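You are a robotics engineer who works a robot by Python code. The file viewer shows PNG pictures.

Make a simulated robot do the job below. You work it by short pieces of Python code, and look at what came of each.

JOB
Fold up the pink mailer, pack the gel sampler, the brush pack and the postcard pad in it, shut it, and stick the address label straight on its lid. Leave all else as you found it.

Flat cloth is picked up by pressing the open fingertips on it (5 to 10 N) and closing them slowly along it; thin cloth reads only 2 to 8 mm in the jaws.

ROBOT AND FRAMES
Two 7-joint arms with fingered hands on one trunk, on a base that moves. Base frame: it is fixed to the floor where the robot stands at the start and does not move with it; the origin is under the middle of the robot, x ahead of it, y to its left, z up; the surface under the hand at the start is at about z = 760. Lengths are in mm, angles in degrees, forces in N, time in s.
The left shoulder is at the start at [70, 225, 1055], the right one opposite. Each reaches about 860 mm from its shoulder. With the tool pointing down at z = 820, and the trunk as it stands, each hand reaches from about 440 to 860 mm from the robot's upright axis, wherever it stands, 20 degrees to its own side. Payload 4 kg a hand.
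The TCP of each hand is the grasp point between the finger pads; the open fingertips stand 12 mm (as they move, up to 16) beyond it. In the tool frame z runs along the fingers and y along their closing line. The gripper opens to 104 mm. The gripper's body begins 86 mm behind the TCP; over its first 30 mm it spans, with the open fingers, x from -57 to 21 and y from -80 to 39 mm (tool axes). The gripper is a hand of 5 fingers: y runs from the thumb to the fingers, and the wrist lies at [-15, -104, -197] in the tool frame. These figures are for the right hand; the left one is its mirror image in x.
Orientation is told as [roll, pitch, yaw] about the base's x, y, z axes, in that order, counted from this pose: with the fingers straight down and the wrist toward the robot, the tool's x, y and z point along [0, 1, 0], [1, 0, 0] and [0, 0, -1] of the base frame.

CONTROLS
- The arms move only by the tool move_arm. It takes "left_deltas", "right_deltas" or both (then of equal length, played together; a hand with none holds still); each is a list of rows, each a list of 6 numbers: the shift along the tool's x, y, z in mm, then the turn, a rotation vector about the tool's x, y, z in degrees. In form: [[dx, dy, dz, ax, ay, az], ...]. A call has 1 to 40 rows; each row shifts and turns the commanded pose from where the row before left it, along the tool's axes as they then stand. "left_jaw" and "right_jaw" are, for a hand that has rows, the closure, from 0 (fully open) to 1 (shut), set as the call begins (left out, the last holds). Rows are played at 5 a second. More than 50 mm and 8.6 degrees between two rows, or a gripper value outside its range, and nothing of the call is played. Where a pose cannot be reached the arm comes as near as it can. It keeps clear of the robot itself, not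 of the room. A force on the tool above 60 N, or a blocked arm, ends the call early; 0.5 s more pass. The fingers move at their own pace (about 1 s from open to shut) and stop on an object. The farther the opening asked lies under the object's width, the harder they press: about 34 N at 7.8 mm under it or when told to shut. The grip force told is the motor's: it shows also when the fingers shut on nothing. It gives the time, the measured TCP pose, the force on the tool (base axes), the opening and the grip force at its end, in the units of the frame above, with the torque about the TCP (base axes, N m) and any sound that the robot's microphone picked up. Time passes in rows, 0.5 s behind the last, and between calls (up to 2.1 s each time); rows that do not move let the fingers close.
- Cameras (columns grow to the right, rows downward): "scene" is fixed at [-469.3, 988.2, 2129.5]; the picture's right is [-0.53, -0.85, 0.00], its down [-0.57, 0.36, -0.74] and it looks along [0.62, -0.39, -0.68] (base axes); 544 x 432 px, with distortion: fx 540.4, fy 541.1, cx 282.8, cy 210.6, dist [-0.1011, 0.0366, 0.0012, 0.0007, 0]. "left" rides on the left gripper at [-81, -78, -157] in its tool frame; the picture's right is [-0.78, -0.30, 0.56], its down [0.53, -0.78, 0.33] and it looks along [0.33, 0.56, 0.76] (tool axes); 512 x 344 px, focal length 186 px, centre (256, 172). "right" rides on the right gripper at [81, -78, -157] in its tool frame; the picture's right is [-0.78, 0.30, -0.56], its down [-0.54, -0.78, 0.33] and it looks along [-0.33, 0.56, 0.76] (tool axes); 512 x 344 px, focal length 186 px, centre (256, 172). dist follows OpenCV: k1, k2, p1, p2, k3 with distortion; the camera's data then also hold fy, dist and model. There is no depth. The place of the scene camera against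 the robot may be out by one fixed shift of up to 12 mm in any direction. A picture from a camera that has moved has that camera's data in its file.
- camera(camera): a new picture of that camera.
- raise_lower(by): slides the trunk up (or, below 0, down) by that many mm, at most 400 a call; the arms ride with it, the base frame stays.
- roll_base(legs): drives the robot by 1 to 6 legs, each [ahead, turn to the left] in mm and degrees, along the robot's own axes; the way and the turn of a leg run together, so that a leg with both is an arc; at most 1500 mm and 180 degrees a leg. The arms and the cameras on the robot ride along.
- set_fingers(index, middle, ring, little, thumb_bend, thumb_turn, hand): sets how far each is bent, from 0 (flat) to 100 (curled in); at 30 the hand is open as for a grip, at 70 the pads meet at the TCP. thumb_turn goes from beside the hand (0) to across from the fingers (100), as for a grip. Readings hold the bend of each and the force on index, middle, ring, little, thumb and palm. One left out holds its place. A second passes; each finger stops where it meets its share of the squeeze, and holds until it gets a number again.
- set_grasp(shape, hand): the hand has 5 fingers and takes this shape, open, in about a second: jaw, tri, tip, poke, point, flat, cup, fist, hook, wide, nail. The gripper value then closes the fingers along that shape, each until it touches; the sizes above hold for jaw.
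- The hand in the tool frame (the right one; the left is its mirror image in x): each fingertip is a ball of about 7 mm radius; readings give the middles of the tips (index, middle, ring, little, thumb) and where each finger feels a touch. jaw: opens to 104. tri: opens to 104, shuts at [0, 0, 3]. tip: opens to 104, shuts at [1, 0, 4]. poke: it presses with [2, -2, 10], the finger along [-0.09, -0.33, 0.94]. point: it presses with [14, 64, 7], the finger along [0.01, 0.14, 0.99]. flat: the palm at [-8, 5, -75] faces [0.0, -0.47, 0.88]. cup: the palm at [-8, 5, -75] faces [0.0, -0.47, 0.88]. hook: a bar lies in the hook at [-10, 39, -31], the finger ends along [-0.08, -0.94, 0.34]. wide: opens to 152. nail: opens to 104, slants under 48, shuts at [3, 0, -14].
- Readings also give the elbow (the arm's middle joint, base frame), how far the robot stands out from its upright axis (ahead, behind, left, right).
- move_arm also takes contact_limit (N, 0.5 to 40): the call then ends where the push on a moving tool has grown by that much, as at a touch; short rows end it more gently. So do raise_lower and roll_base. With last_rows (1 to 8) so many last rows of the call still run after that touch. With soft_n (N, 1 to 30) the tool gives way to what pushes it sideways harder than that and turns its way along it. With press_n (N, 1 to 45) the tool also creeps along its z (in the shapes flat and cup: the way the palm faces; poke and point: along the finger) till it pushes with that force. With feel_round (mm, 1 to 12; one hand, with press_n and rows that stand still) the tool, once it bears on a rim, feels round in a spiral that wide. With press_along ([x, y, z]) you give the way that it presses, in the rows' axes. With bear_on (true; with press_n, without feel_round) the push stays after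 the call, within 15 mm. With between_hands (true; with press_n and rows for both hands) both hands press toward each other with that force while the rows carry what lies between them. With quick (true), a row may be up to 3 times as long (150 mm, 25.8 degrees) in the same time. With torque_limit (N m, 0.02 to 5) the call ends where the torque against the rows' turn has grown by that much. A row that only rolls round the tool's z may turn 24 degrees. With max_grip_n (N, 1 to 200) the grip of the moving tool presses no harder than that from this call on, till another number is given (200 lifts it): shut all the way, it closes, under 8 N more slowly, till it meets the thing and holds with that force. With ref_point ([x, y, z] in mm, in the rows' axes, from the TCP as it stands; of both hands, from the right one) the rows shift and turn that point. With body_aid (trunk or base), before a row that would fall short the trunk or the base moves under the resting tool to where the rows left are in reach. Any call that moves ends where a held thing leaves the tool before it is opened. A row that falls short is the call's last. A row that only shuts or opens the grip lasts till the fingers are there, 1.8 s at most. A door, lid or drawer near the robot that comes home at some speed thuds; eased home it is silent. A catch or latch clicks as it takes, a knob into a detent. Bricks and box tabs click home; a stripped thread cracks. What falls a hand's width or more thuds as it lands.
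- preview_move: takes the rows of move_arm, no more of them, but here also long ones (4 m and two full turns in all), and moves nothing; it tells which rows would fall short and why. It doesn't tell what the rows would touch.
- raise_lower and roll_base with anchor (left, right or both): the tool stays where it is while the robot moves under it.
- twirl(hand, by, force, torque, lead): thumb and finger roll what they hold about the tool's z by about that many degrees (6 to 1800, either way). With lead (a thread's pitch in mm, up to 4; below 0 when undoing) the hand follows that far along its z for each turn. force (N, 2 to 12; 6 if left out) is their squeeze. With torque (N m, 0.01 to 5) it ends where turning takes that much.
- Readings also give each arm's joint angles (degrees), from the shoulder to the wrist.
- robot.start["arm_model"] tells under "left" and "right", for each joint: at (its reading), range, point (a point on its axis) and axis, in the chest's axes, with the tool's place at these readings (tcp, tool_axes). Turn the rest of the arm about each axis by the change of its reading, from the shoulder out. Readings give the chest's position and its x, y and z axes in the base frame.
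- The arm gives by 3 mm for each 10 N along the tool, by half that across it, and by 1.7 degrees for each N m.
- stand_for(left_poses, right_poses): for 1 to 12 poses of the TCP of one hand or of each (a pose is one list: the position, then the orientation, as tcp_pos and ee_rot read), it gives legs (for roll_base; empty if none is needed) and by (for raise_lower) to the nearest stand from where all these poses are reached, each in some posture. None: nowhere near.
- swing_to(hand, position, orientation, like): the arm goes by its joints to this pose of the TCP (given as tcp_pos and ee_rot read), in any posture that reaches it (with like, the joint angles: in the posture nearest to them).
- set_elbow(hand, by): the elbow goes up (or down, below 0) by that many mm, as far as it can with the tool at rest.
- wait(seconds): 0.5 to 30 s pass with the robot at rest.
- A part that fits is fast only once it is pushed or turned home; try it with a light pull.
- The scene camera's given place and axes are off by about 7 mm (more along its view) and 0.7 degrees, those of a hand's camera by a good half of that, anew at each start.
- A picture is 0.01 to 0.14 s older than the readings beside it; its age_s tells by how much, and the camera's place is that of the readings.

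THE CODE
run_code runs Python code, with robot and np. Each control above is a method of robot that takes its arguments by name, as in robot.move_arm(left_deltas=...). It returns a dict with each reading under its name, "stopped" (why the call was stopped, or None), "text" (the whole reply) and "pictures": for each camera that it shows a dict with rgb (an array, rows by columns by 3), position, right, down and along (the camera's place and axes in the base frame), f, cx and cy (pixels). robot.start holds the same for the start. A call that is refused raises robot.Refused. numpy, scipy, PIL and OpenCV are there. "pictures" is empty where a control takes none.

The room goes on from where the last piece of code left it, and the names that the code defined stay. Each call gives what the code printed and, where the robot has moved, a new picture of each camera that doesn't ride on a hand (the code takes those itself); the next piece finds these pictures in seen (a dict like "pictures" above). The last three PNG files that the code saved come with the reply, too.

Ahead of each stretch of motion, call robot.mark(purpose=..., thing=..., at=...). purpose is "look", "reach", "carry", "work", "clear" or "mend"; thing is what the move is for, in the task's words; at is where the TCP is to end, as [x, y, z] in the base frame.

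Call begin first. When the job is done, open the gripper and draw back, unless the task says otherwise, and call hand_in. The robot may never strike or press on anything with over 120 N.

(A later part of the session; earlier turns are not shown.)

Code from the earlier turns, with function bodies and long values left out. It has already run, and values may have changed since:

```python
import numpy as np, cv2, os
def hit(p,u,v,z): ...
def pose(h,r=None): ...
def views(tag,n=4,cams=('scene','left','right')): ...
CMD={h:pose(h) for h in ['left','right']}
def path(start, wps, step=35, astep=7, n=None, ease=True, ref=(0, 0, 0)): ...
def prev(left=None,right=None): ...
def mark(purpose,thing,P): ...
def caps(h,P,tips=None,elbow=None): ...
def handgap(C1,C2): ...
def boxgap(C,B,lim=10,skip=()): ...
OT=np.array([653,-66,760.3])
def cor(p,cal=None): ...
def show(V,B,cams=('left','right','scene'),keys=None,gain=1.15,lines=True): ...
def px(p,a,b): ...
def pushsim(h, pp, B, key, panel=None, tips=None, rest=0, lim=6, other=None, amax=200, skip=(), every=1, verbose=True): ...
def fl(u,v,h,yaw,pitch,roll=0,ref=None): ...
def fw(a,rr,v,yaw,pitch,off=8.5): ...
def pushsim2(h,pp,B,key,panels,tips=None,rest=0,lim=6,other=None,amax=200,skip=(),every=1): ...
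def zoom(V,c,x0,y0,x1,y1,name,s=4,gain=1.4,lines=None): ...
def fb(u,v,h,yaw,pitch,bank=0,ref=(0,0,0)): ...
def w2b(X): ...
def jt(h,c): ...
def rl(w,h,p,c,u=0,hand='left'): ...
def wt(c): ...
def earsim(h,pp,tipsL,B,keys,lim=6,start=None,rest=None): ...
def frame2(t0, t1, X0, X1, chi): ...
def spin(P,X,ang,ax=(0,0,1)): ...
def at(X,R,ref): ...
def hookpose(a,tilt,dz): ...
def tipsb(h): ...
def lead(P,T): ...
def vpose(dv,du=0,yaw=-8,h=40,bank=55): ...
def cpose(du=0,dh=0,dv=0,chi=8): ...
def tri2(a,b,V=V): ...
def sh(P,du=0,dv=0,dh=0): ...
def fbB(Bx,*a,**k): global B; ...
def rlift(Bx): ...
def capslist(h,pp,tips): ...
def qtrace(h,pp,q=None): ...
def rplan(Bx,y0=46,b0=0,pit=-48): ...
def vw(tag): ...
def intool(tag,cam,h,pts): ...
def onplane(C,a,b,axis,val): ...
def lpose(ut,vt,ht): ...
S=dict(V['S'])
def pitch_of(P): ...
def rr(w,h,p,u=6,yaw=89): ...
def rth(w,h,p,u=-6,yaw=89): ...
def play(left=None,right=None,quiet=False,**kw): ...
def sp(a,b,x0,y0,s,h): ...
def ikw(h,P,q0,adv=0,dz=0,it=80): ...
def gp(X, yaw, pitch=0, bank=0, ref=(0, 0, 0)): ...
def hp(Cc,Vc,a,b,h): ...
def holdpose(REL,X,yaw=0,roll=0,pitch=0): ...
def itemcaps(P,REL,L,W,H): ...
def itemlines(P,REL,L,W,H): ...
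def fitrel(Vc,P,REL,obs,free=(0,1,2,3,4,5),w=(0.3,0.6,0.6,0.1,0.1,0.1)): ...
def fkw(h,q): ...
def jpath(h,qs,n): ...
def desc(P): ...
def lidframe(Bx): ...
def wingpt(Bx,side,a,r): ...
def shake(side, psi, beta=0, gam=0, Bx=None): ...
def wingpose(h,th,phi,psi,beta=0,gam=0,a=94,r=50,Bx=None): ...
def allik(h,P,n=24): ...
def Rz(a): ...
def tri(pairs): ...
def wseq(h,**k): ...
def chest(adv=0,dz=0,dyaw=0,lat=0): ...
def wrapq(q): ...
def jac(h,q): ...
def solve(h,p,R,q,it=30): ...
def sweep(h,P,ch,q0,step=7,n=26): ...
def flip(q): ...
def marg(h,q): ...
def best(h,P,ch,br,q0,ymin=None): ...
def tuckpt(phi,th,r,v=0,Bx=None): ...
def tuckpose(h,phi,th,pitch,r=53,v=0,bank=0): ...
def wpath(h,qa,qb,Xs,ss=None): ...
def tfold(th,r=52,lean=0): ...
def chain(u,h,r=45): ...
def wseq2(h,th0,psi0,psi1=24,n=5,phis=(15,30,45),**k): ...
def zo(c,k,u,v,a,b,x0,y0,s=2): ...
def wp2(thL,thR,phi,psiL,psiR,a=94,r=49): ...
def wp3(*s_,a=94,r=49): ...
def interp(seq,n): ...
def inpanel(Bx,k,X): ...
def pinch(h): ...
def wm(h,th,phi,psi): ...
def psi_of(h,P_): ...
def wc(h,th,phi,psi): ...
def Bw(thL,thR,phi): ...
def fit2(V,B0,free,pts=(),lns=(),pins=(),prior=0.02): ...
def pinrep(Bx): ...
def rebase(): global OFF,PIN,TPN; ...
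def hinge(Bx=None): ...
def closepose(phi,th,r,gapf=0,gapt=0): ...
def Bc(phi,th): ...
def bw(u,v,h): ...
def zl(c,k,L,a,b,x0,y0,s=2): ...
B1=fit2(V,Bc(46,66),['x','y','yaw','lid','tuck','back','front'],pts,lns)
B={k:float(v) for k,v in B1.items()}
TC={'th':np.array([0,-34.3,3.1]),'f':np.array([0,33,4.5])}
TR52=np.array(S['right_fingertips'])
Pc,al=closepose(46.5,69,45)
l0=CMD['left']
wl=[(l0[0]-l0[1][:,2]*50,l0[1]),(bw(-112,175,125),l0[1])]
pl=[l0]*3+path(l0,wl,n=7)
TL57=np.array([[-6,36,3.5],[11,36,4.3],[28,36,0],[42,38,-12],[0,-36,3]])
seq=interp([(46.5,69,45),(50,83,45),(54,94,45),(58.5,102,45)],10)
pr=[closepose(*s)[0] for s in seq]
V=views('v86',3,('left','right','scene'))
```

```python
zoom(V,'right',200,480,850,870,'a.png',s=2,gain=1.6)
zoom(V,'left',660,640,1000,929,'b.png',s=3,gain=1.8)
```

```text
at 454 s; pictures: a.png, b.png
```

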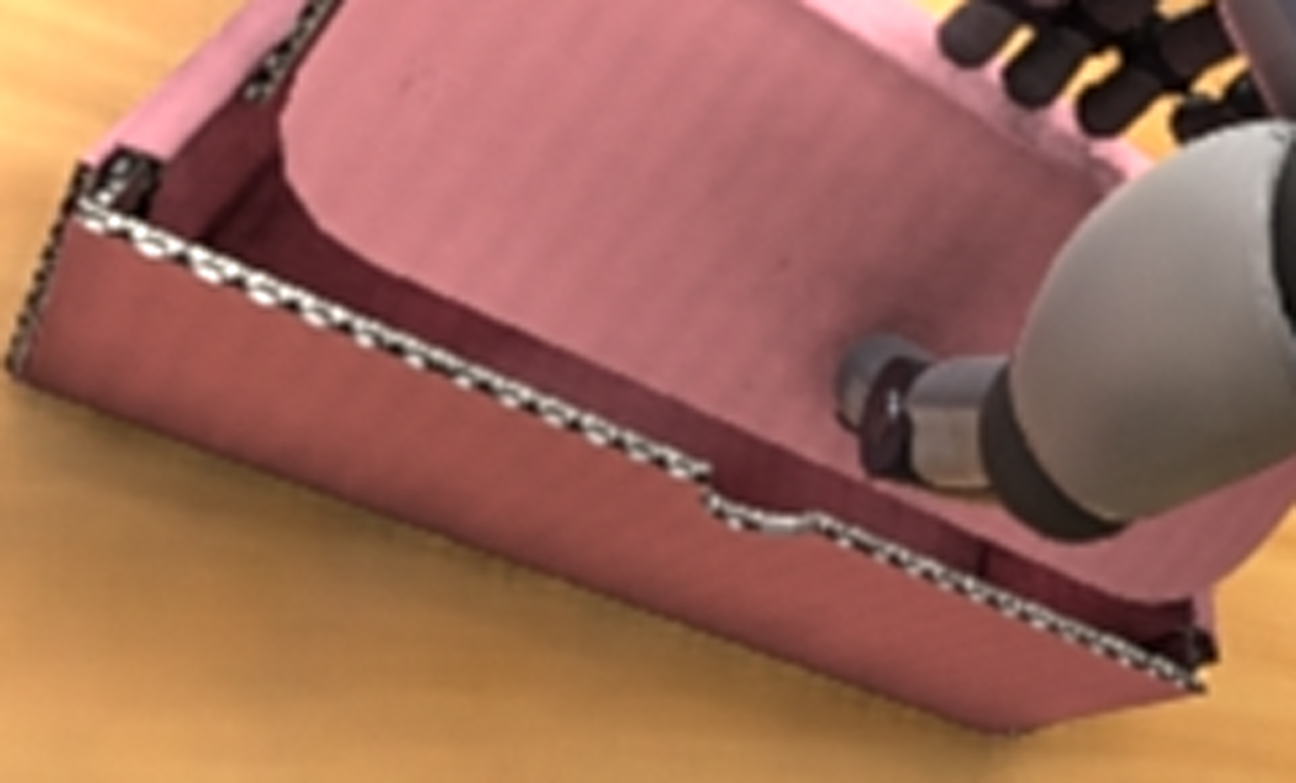

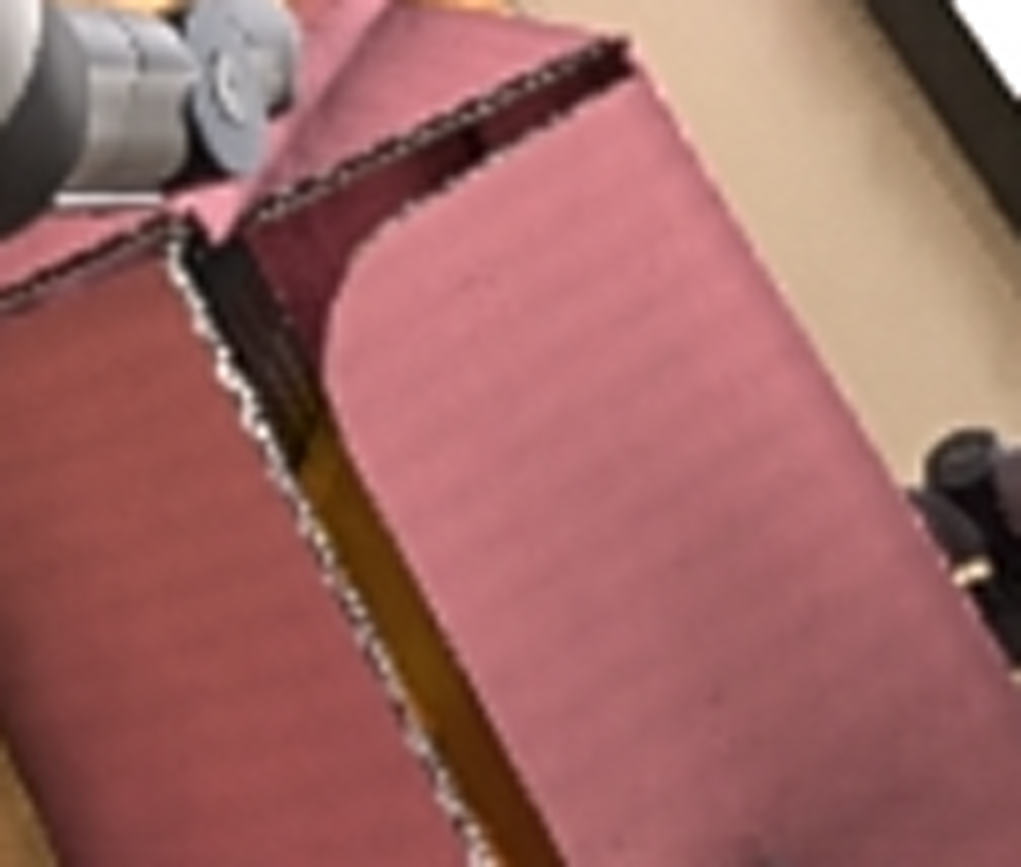

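```python
def sideray(c,a,b):
    C_=cor(V[c]); u,v=px(V[c],a,b); X1=hit(C_,u,v,OT[2]+80); o=np.array(C_['position'])
    return w2b(o)[[0,2]],w2b(X1)[[0,2]]
def inter(r1,r2):
    (a,b),(c,d)=r1,r2; t=np.linalg.solve(np.c_[b-a,c-d],c-a); return a+t[0]*(b-a)
for name,pr_,pl_ in (('tip',(560,338),(470,700)),('tip',(800,453),(555,850)),('wall inner top',(560,405),(395,675)),('crease',(950,85),(850,420))):
    print(name,inter(sideray('right',200+pr_[0]/2,480+pr_[1]/2),sideray('left',660+pl_[0]/3,640+pl_[1]/3)))
Pp=pose('right'); print('thumb',w2b(Pp[0]+Pp[1]@np.array(S['right_fingertips'][4])),'index',w2b(Pp[0]+Pp[1]@np.array(S['right_fingertips'][0])))
```

```text
tip [-71.4  83.5]
tip [-74.   85.7]
wall inner top [-78.6  78.9]
crease [-43.1 144.7]
thumb [-65.7   0.2 105.8] index [ -4.2   6.7 131.9]
at 454 s; pictures: none, as the robot has not moved
```

```python
seq=interp([(58.5,102,45),(63,104,44),(68,102,36),(73,97,24)],9)
pr=[closepose(*s)[0] for s in seq]
for s,P_ in zip(seq,pr): print(np.round(s),round(closepose(*s)[1]),np.round(w2b(P_[0]+P_[1]@TC['th'])),boxgap(caps('right',P_,TR52),Bc(s[0],s[1]),12,skip=('lid','tuck')))
mark('work','mailer lid and tuck flap',pr[-1])
r=play(None,pr,contact_limit=6)
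print(S['right_fingertips'])
V=views('v87',3,('left','right','scene'))
show(V,Bc(73,95),lines=False,gain=1.3)
```

```text
[ 60. 103.  45.] 24 [-65.  -0. 100.] 
[ 62. 103.  44.] 25 [-65.   0.  97.] 
[ 63. 104.  44.] 26 [-65.  -0.  93.] 
[ 65. 103.  41.] 24 [-66.   0.  92.] 
[ 66. 103.  39.] 23 [-66.   0.  91.] front/thumb:11.1
[ 68. 102.  36.] 21 [-67.  -0.  90.] front/thumb:9.9
[ 70. 100.  32.] 18 [-67.   0.  90.] front/thumb:9.8
[71. 99. 28.] 16 [-68.   0.  90.] front/thumb:9.7
[73. 97. 24.] 13 [-68.   0.  90.] front/thumb:9.7
t 456.4 stopped None
  left tcp [662.5  75.5 885.2] T [ 50.9 132.4 124.9] err [-1.4  1.  -0.1] 0.2 F [0.1 0.1 0.5] w 54.0 ff [0.0, 0.0, 0.0, 0.1, 0.1, 0.0] q [-4, 14, -27, 115, -60, -38, 157]
  right tcp [766.5 -86.8 863.8] T [102.3 -53.4 103.5] err [ 0.3 -0.4  2.2] 0.7 F [-1.3  0.6  5.2] w 49.6 ff [0.1, 4.4, 0.0, 0.0, 1.0, 0.0] q [48, 19, -58, 103, 4, -92, 64]
   right_touch [None, [-11.4, 32.0, 12.4], None, None, [-0.3, -25.6, 6.9]]
   right joints allow a turn about the tool's z of [40.0, -230.0]
[[6.5, 32.3, 3.9], [-10.4, 31.9, 3.6], [-26.7, 34.4, -0.5], [-41.4, 35.0, -12.8], [-0.2, -32.1, 3.5]]
at 456 s; pictures: scene, a.png, b.png, c.png
```

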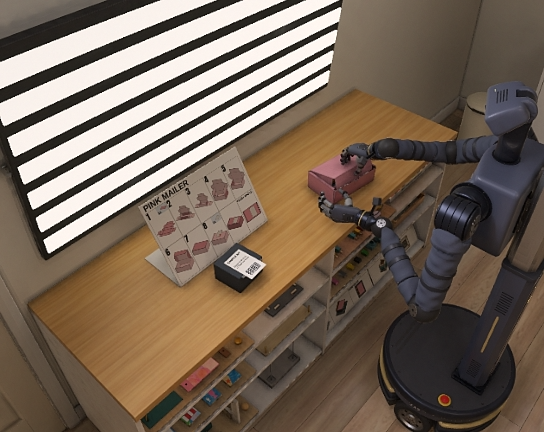

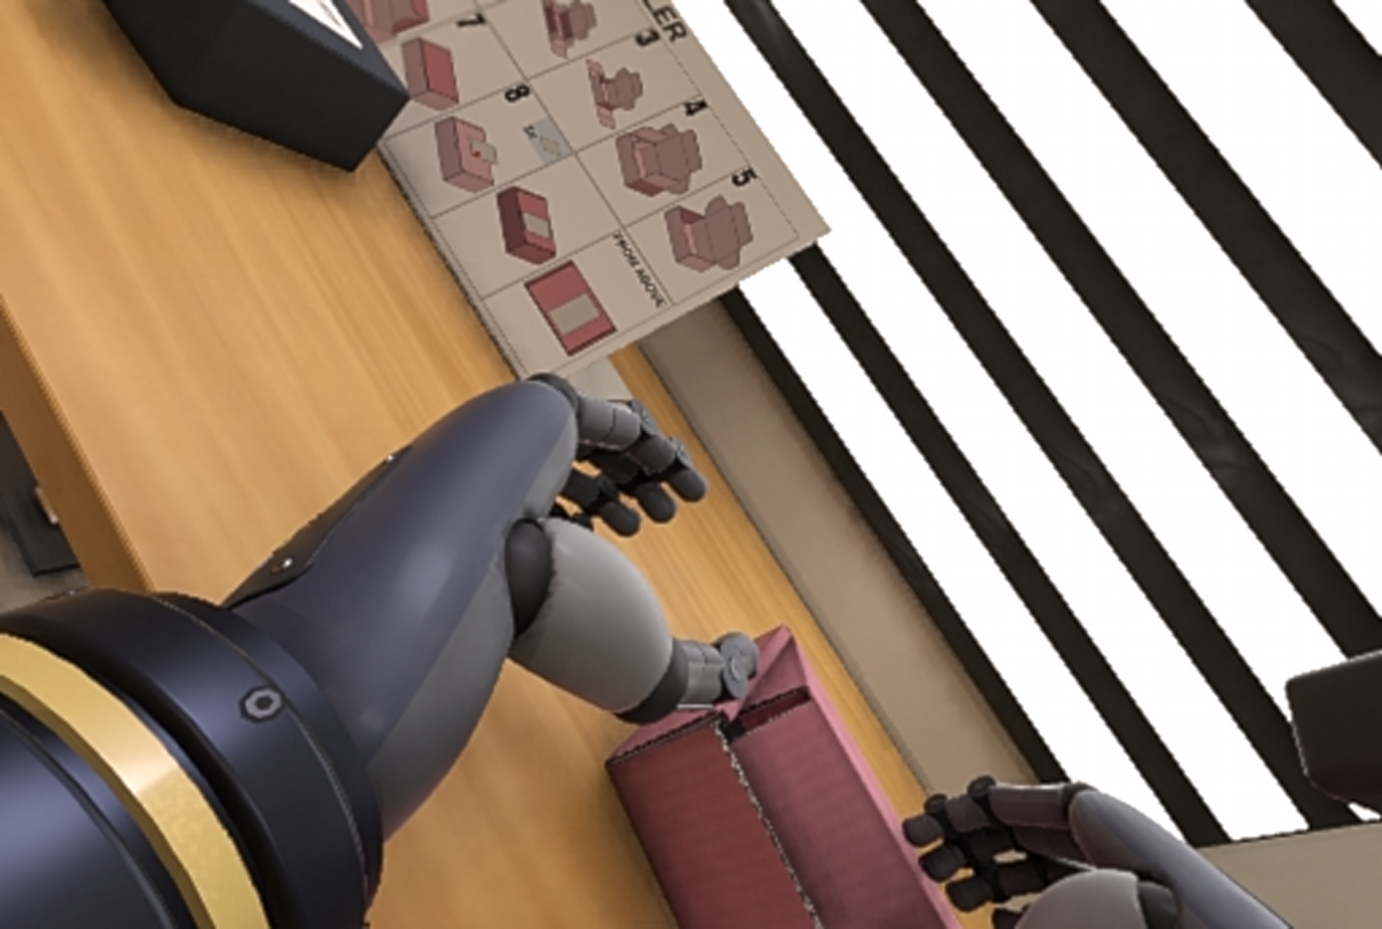

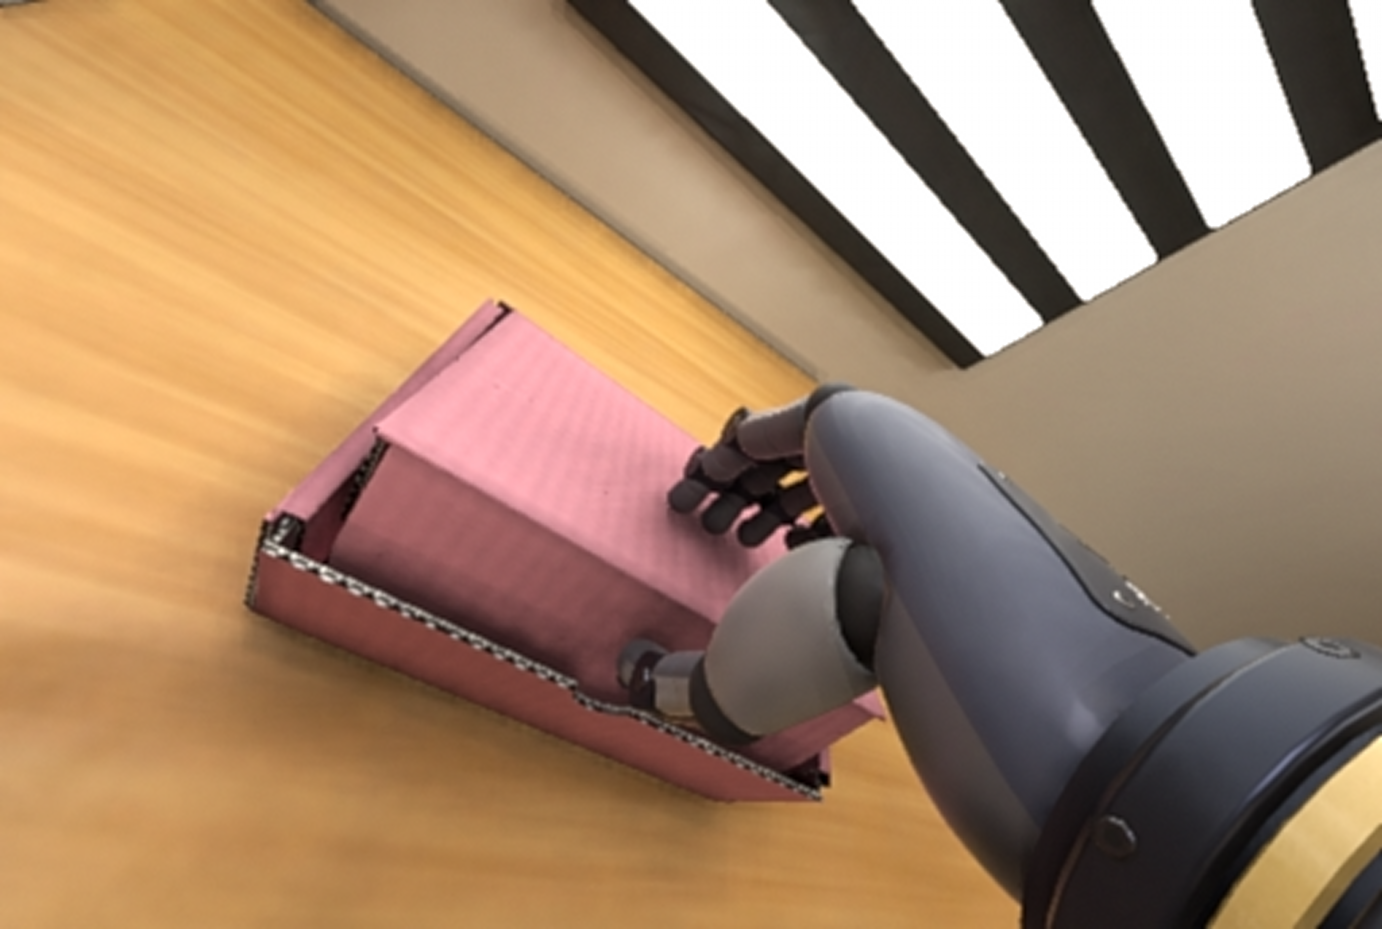

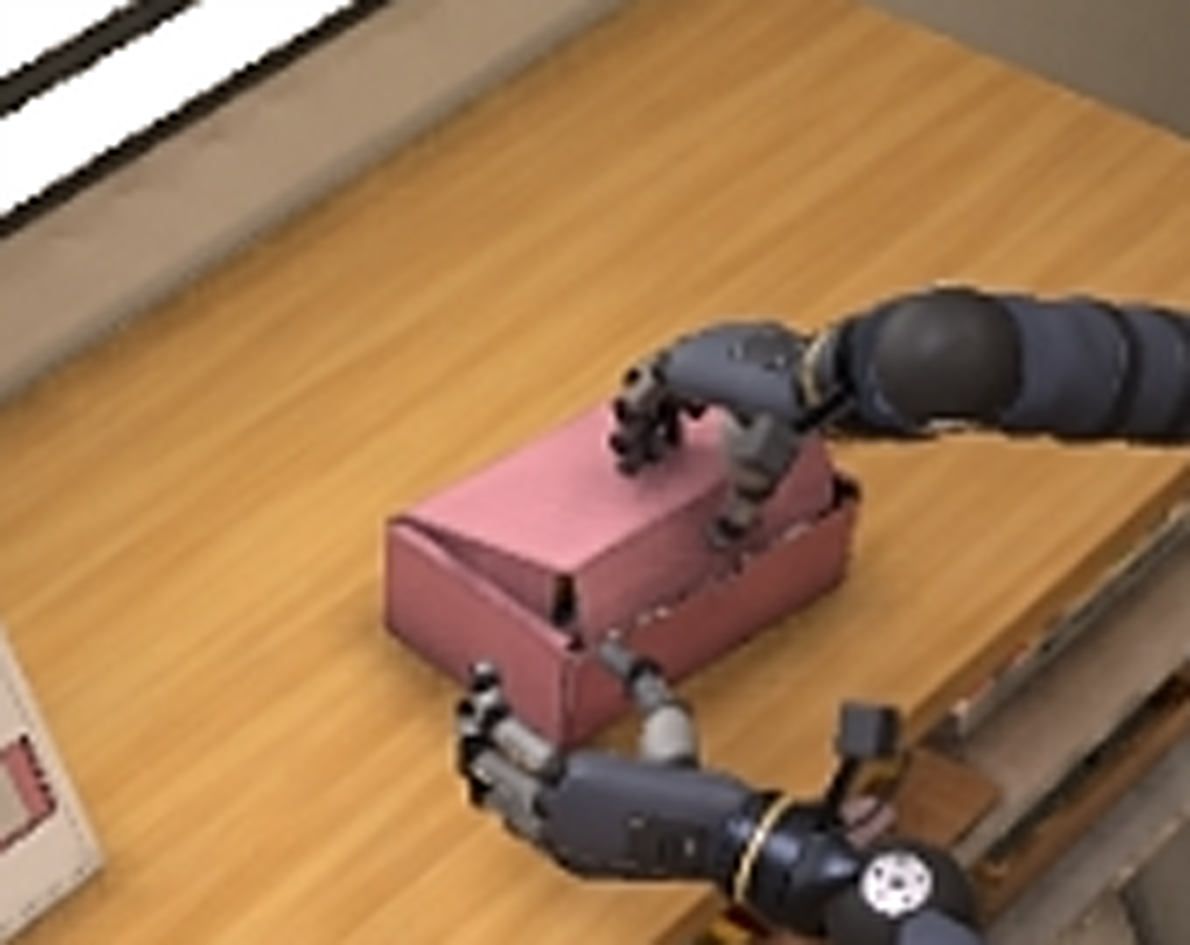

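```python
def presspose(Tc,phi):
    H=hinge(); f=np.radians(phi); m=np.array([np.cos(f),np.sin(f)]); d=TC['f']-TC['th']; s=np.hypot(d[1],d[2]); dl=np.degrees(np.arctan2(d[2],d[1]))
    al=phi-np.degrees(np.arccos((8-(np.array(Tc)-H)@m)/s))+dl
    return fb(Tc[0],0,Tc[1],0,-al,0,ref=TC['th']),al
seq=interp([(-68,90,73),(-73,88,82),(-75,86,90),(-75,83,100)],12)
pr=[presspose(s[:2],s[2])[0] for s in seq]
print([round(presspose(s[:2],s[2])[1]) for s in seq])
r=prev(None,pr)
mark('work','mailer lid',pr[-1])
r=play(None,pr,contact_limit=10)
print(S['right_fingertips']); Pp=pose('right'); print([np.round(w2b(Pp[0]+Pp[1]@np.array(t)),1) for t in S['right_fingertips']])
print([l for l in S['text'].split('\n') if 'sound' in l or 'hear' in l])
V=views('v88',3,('left','right','scene'))
show(V,Bc(90,87),lines=False,gain=1.3)
```

```text
[11, 9, 7, 5, 3, 1, -1, -3, -5, -8, -10, -13]
preview 12 rows: every row is in reach
right fingertips at the last pose, as now bent (base frame): [[790.0, -77.0, 828.0], [793.0, -94.0, 828.0], [798.0, -109.0, 832.0], [804.0, -123.0, 843.0], [730.0, -92.0, 843.0]]
t 459.4 stopped stopped in row 12 (right hand): the force on the tool changed by as much as was asked; the commanded pose now lies on the row's line, as far along as the tool got
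  left tcp [662.3  75.4 885.3] T [ 50.7 132.3 125. ] err [-1.7  1.   0. ] 0.2 F [ 1.2 -1.   0.6] w 54.0 ff [0.0, 0.1, 0.0, 0.1, 0.0, 0.1] q [-4, 14, -27, 115, -60, -38, 157]
  right tcp [763.5 -87.2 850.2] T [ 99.3 -52.9  89.9] err [ 2.4 -0.7 11.3] 4.7 F [-0.7  0.4  3.5] w 50.6 ff [3.2, 0.0, 0.0, 0.0, 0.1, 0.0] q [53, 14, -50, 90, 24, -98, 56]
   right_touch [[10.5, 34.9, 11.8], None, None, None, None]
   right joints allow a turn about the tool's z of [100.0, -130.0]
   stopped in row 12 (right hand) the force on the tool changed by as much as was asked; the commanded pose now lies on the row's line, as far along as the tool got
[[6.5, 32.3, 3.9], [-10.4, 31.9, 3.6], [-26.7, 34.4, -0.5], [-41.4, 35.0, -12.8], [0.6, -33.6, 2.5]]
[array([-6.9,  6.1, 81.6]), array([ -7.3, -10.8,  81.9]), array([ -4.3, -27.1,  85.5]), array([ -2. , -41.9,  97.6]), array([-72. ,   0.3,  92. ])]
[]
at 459 s; pictures: scene, a.png, b.png, c.png
```

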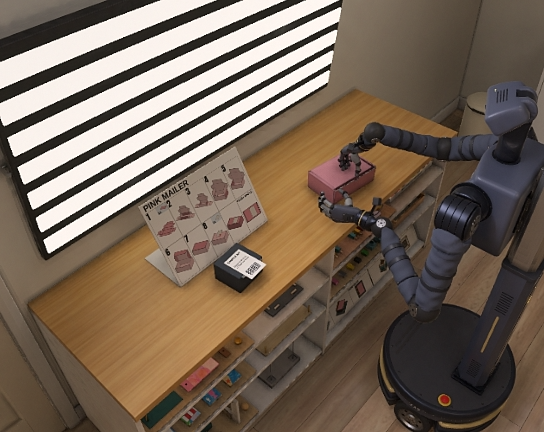

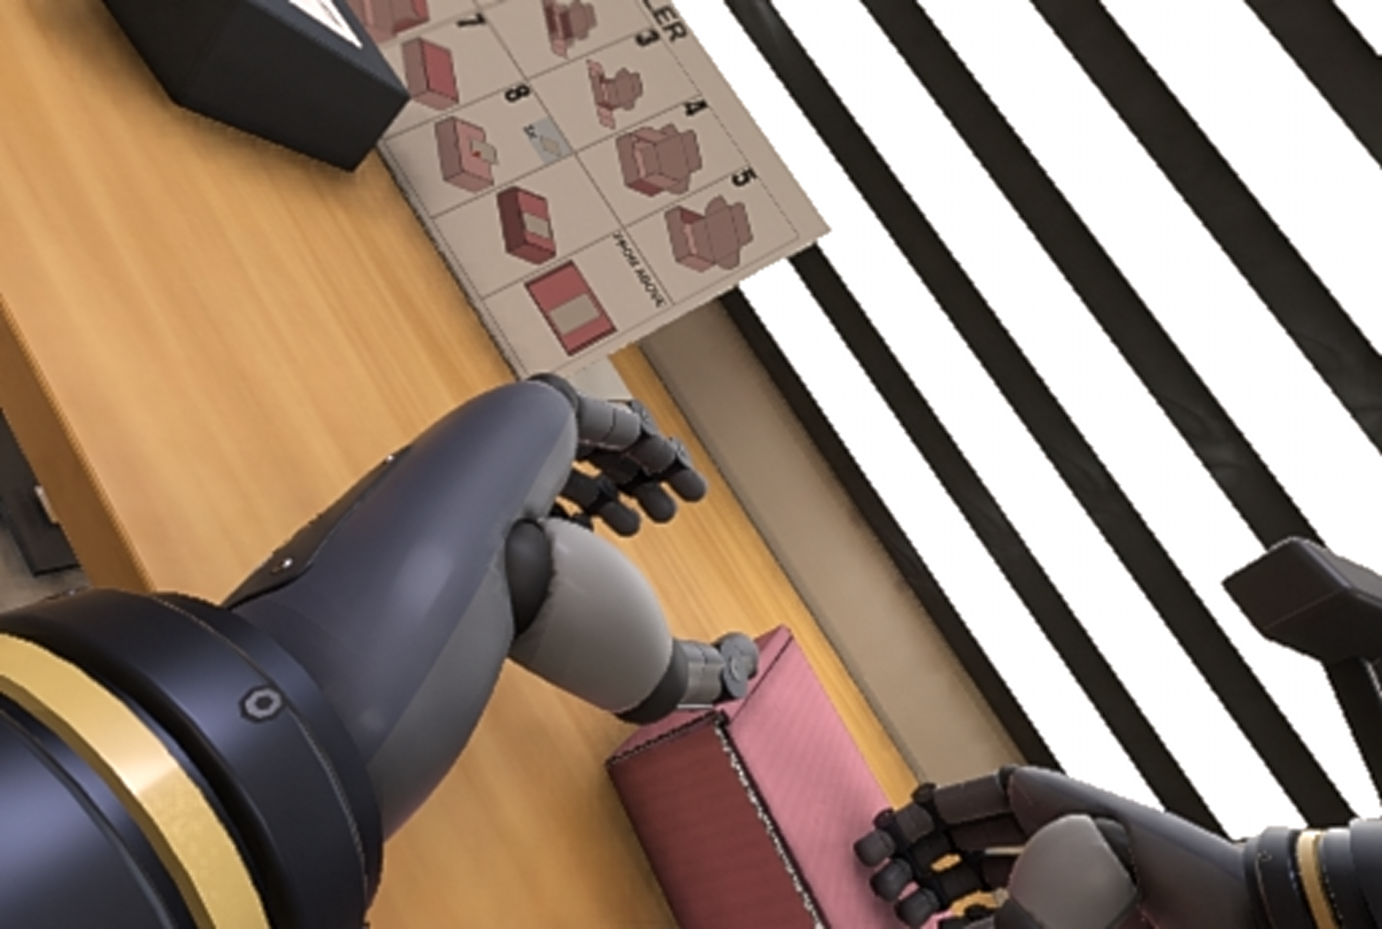

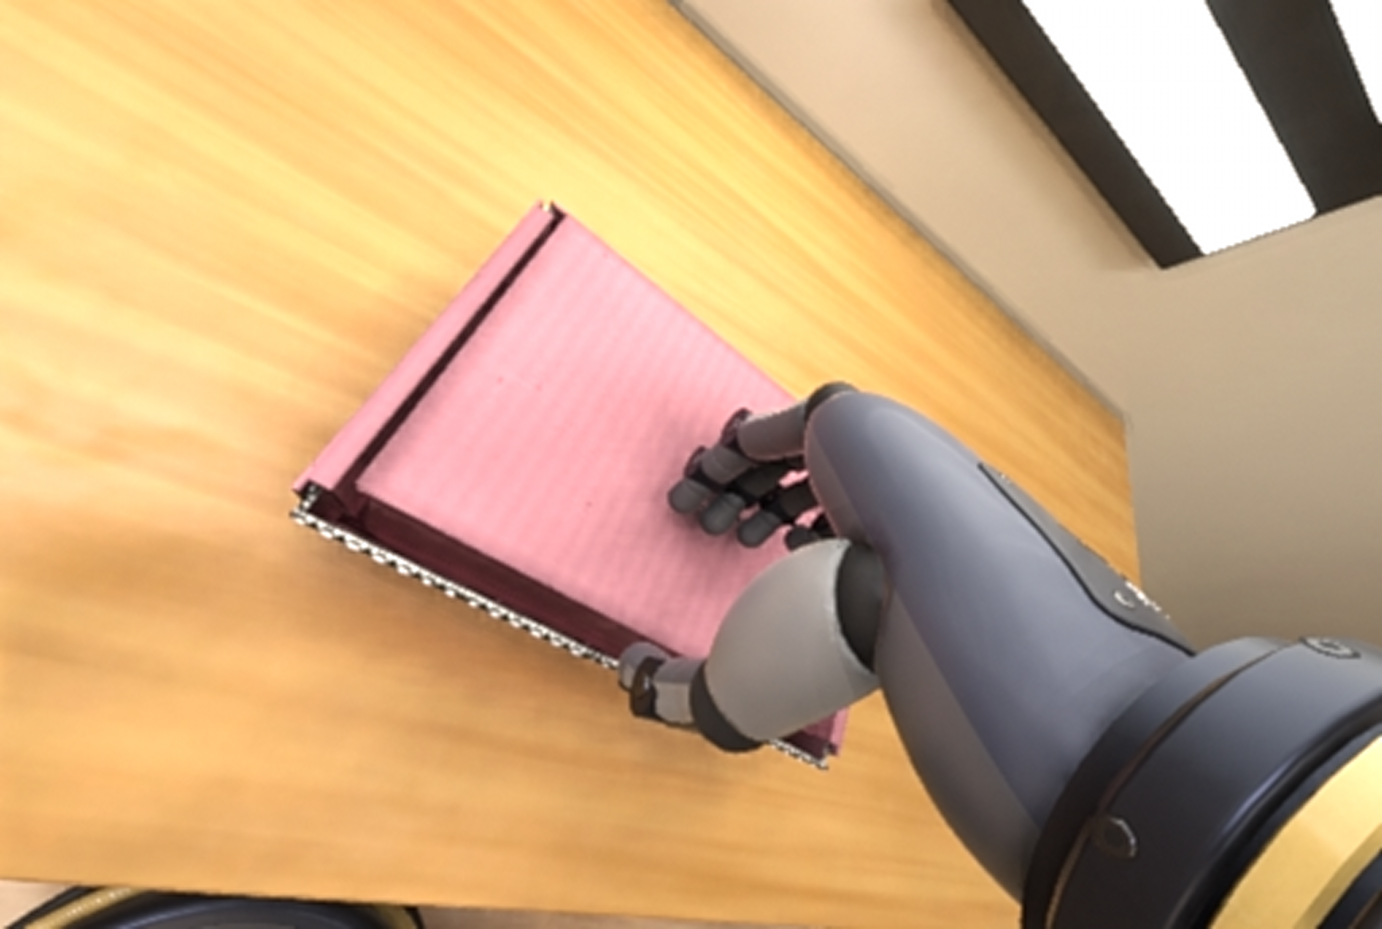

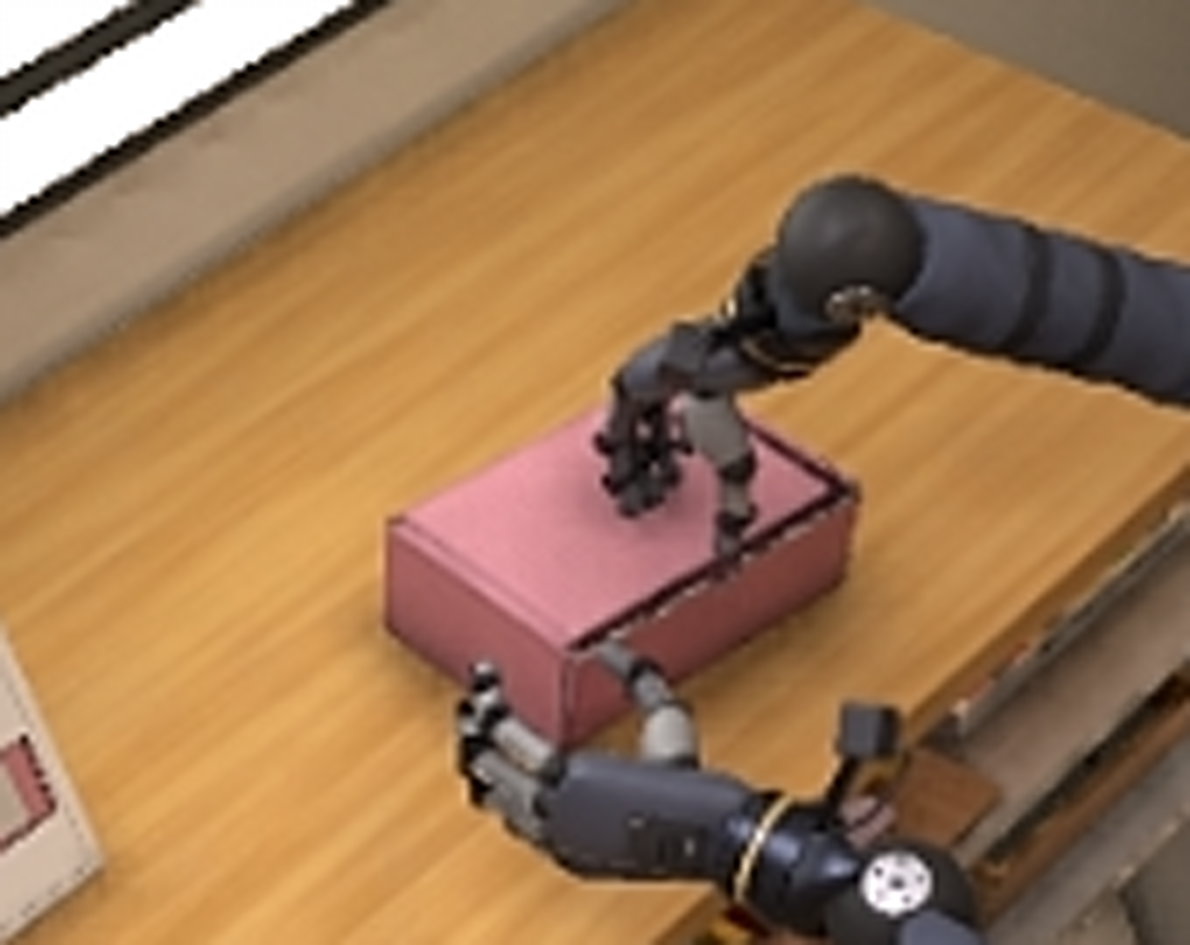

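```python
print([k for k in S.keys() if 'left' not in k and 'right' not in k]); print(S['text'][:300])
r0=CMD['right']; U=sh(r0,0,0,14); U2=sh(r0,0,-6,40)
mark('clear','mailer lid',U2)
r=play(None,path(r0,[U],n=4)+path(U,[U2],n=3))
print([k for k in S.keys() if 'left' not in k and 'right' not in k])
V=views('v89',3,('left','right','scene'))
show(V,Bc(90,87),lines=False,gain=1.1)
```

```text
['stopped', 'text', 'time', 'robot x, y, heading', 'stands out', 'chest position', 'chest axes', 'pictures']
time: 459.4
left_tcp_pos: [662.3, 75.4, 885.3]
left_ee_rot: [-90.2, 0.1, 75.5]
left_contact_force: [1.4, -0.6, 0.6]
left_wrist_torque: [0.03, 0.03, 0.01]
left_width: 54.0
left_grasp_force: 0.1
left_shape: jaw
left_bend: [49.0, 50.0, 49.0, 49.0, 49.0, 100.0]
left_finger forces: [0.0, 0.1, 0.0, 0.1, 0
t 461.3 stopped None
  left tcp [663.   75.6 884.9] T [ 51.4 132.3 124.6] err [ 0.7 -0.  -0.4] 0.1 F [-0.4 -0.3  0. ] w 54.0 ff [0.0, 0.0, 0.0, 0.1, 0.1, 0.0] q [-4, 14, -27, 115, -60, -38, 157]
  right tcp [765.1 -93.3 888.6] T [ 99.  -59.2 128.3] err [ 0.6 -0.4 -1.6] 0.3 F [-0.8 -0.1  0.4] w 51.0 ff [0.0, 0.0, 0.1, 0.0, 0.0, 0.1] q [56, 14, -48, 91, 27, -103, 55]
   right joints allow a turn about the tool's z of [100.0, -140.0]
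['stopped', 'text', 'time', 'robot x, y, heading', 'stands out', 'chest position', 'chest axes', 'pictures']
at 461 s; pictures: scene, a.png, b.png, c.png
```

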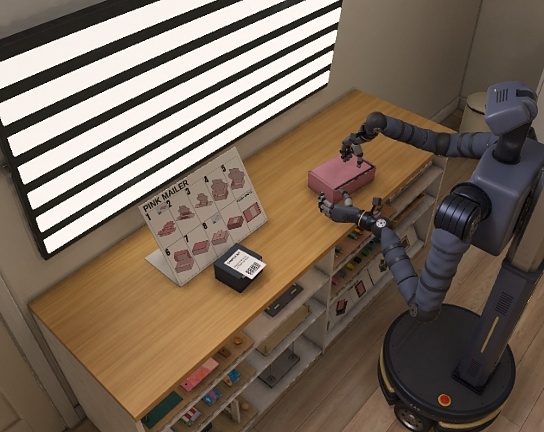

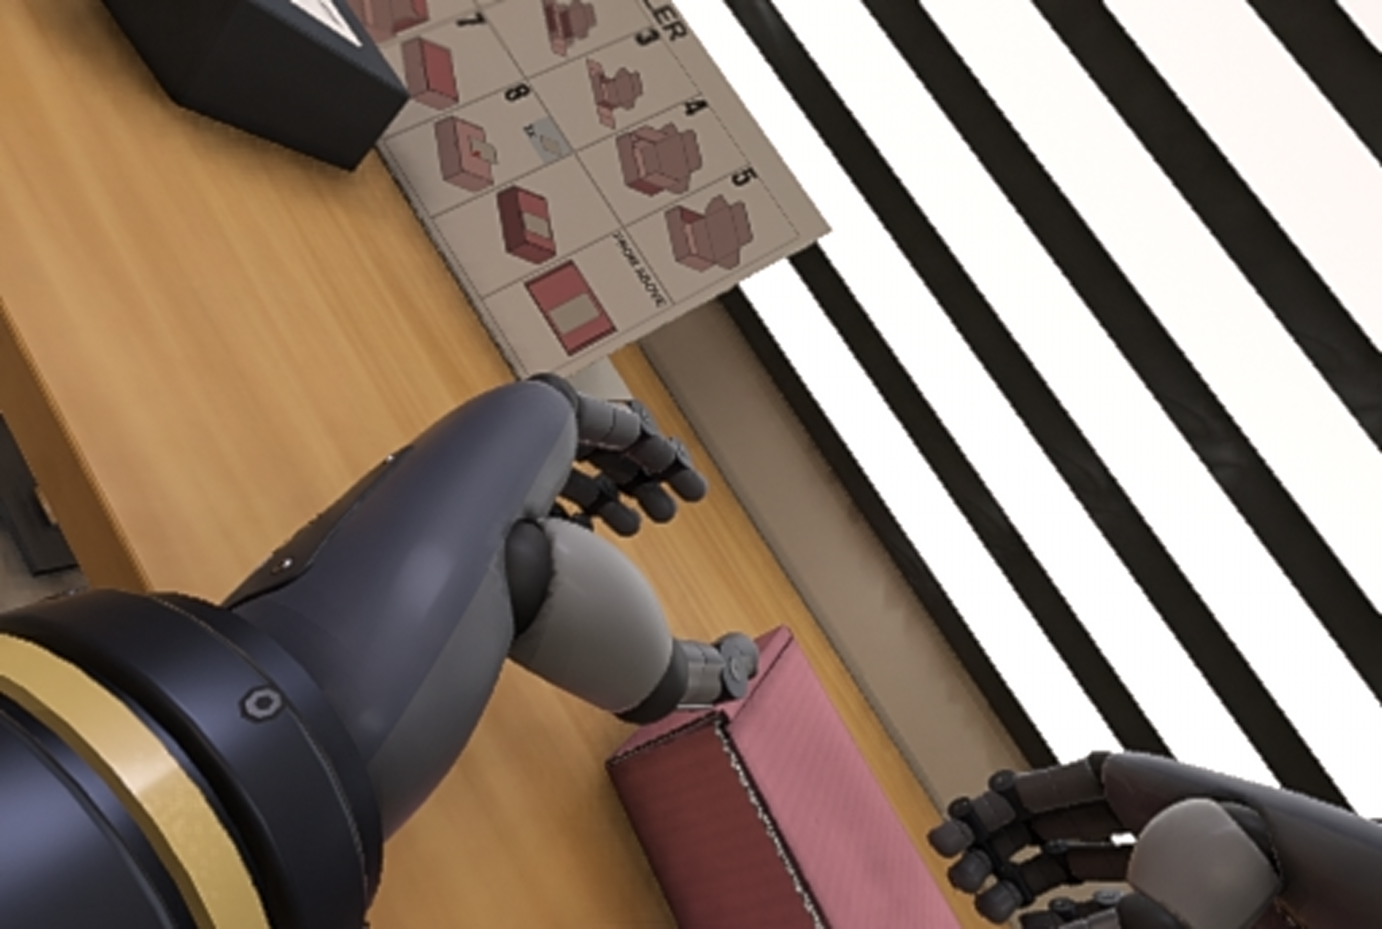

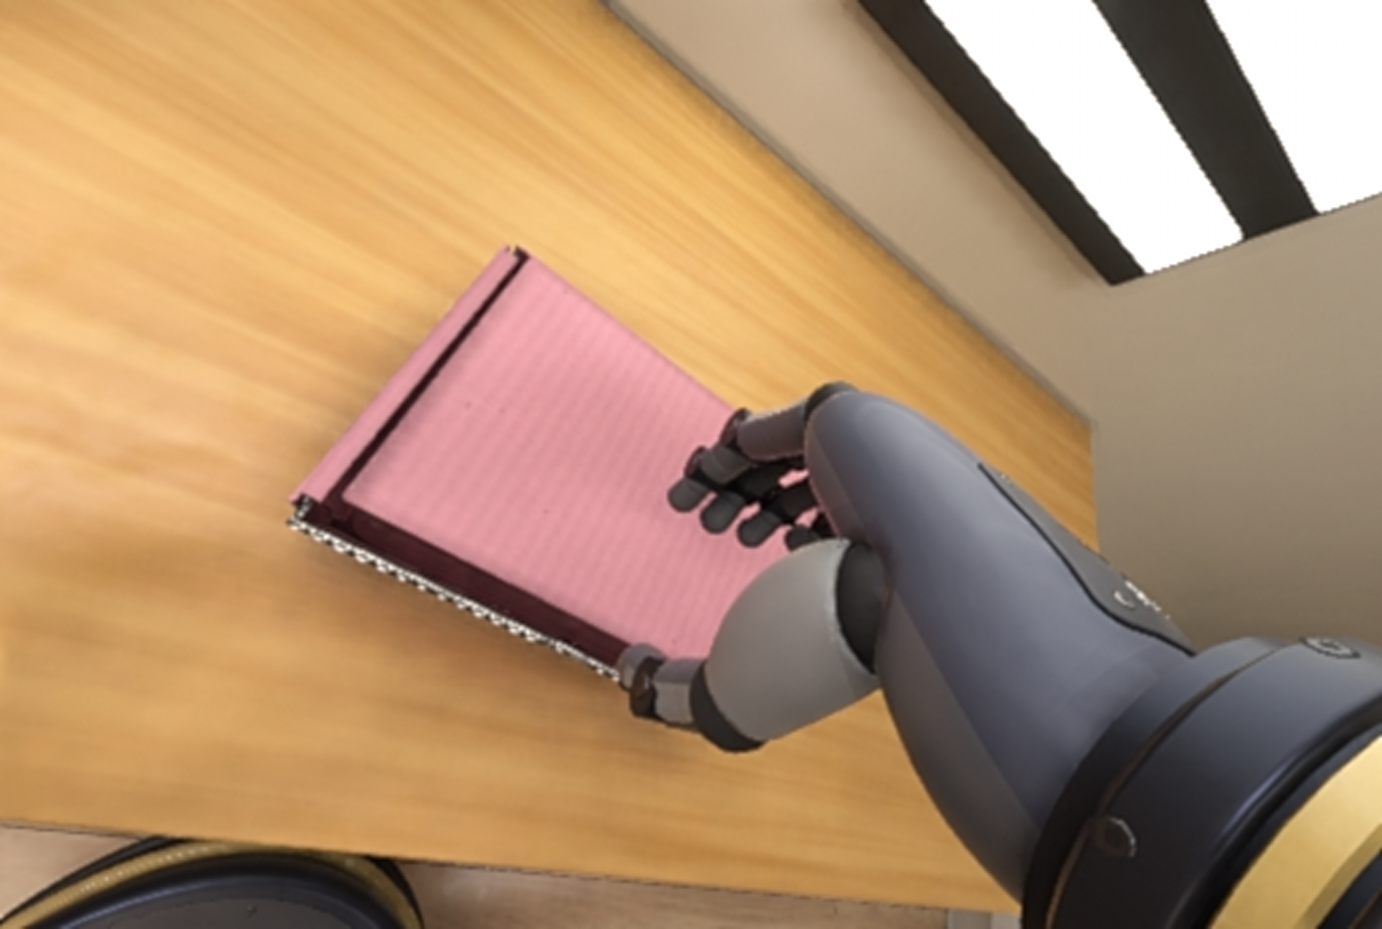

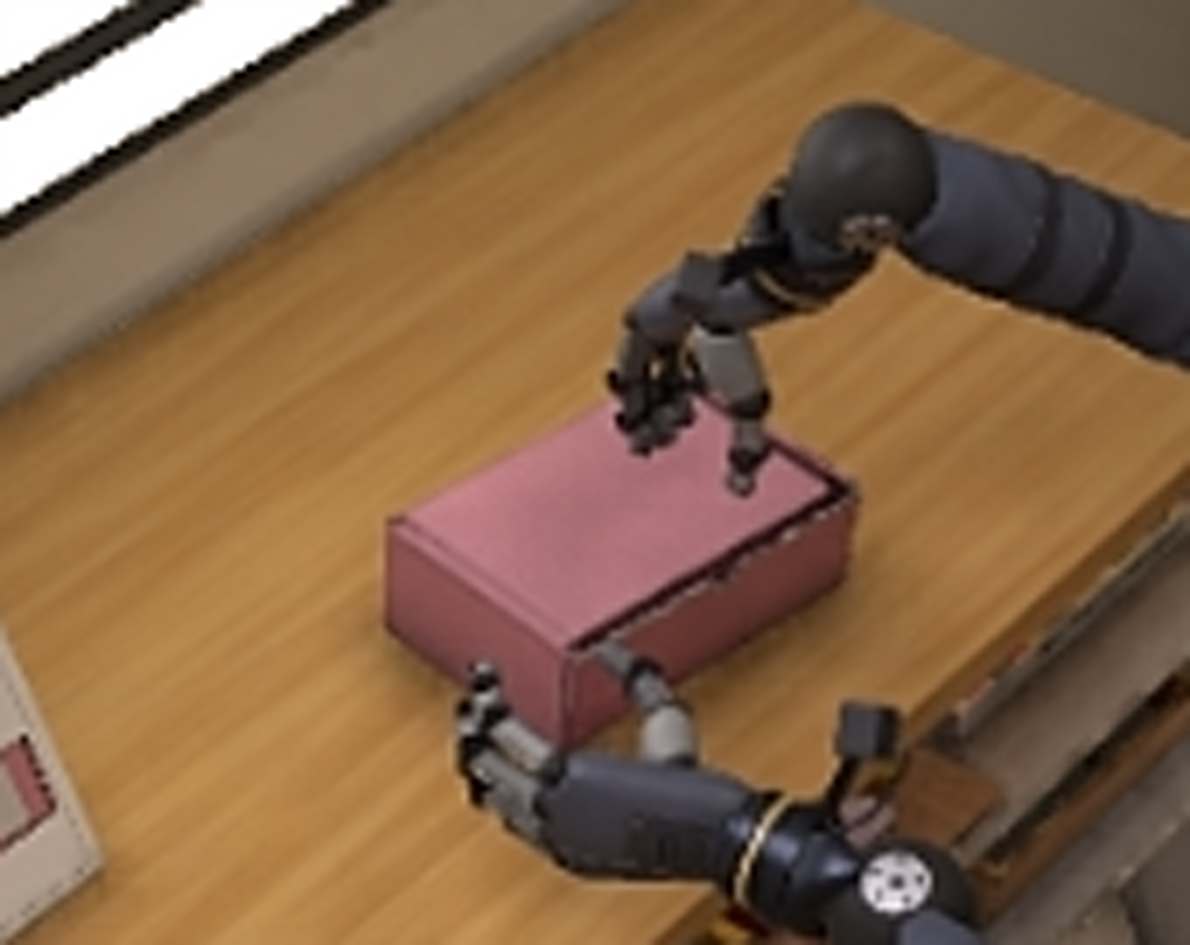

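```python
import cv2
from PIL import Image
V65=vw('v65'); im=np.clip(V65['left']['rgb'],0,255).astype(np.uint8)
src=np.float32([(157,129),(319,274),(243,339),(63,197)])/2.7-0.5+0.185
dst=np.float32([(200,200),(200+225*3,200),(200+225*3,200+141*3),(200,200+141*3)])
Hm=cv2.getPerspectiveTransform(src,dst); Image.fromarray(cv2.warpPerspective(im,Hm,(1075,800),flags=cv2.INTER_CUBIC)).save('a.png')
lab=cv2.perspectiveTransform((np.float32([(221,200),(274,246),(208,301),(151,256)])/2.7-0.315)[None],Hm)[0]; print((lab-[200+112.5*3,200+70.5*3])/3)
zoom(V,'right',270,220,770,720,'b.png',s=2.2,gain=1.1)
V84=vw('v85'); zoom(V84,'left',340,0,840,400,'c.png',s=2.5,gain=1.5)
```

```text
[[-19.3 -56.5]
 [ 54.6 -57.5]
 [ 55.1  59.5]
 [-18.2  60. ]]
at 461 s; pictures: a.png, b.png, c.png
```

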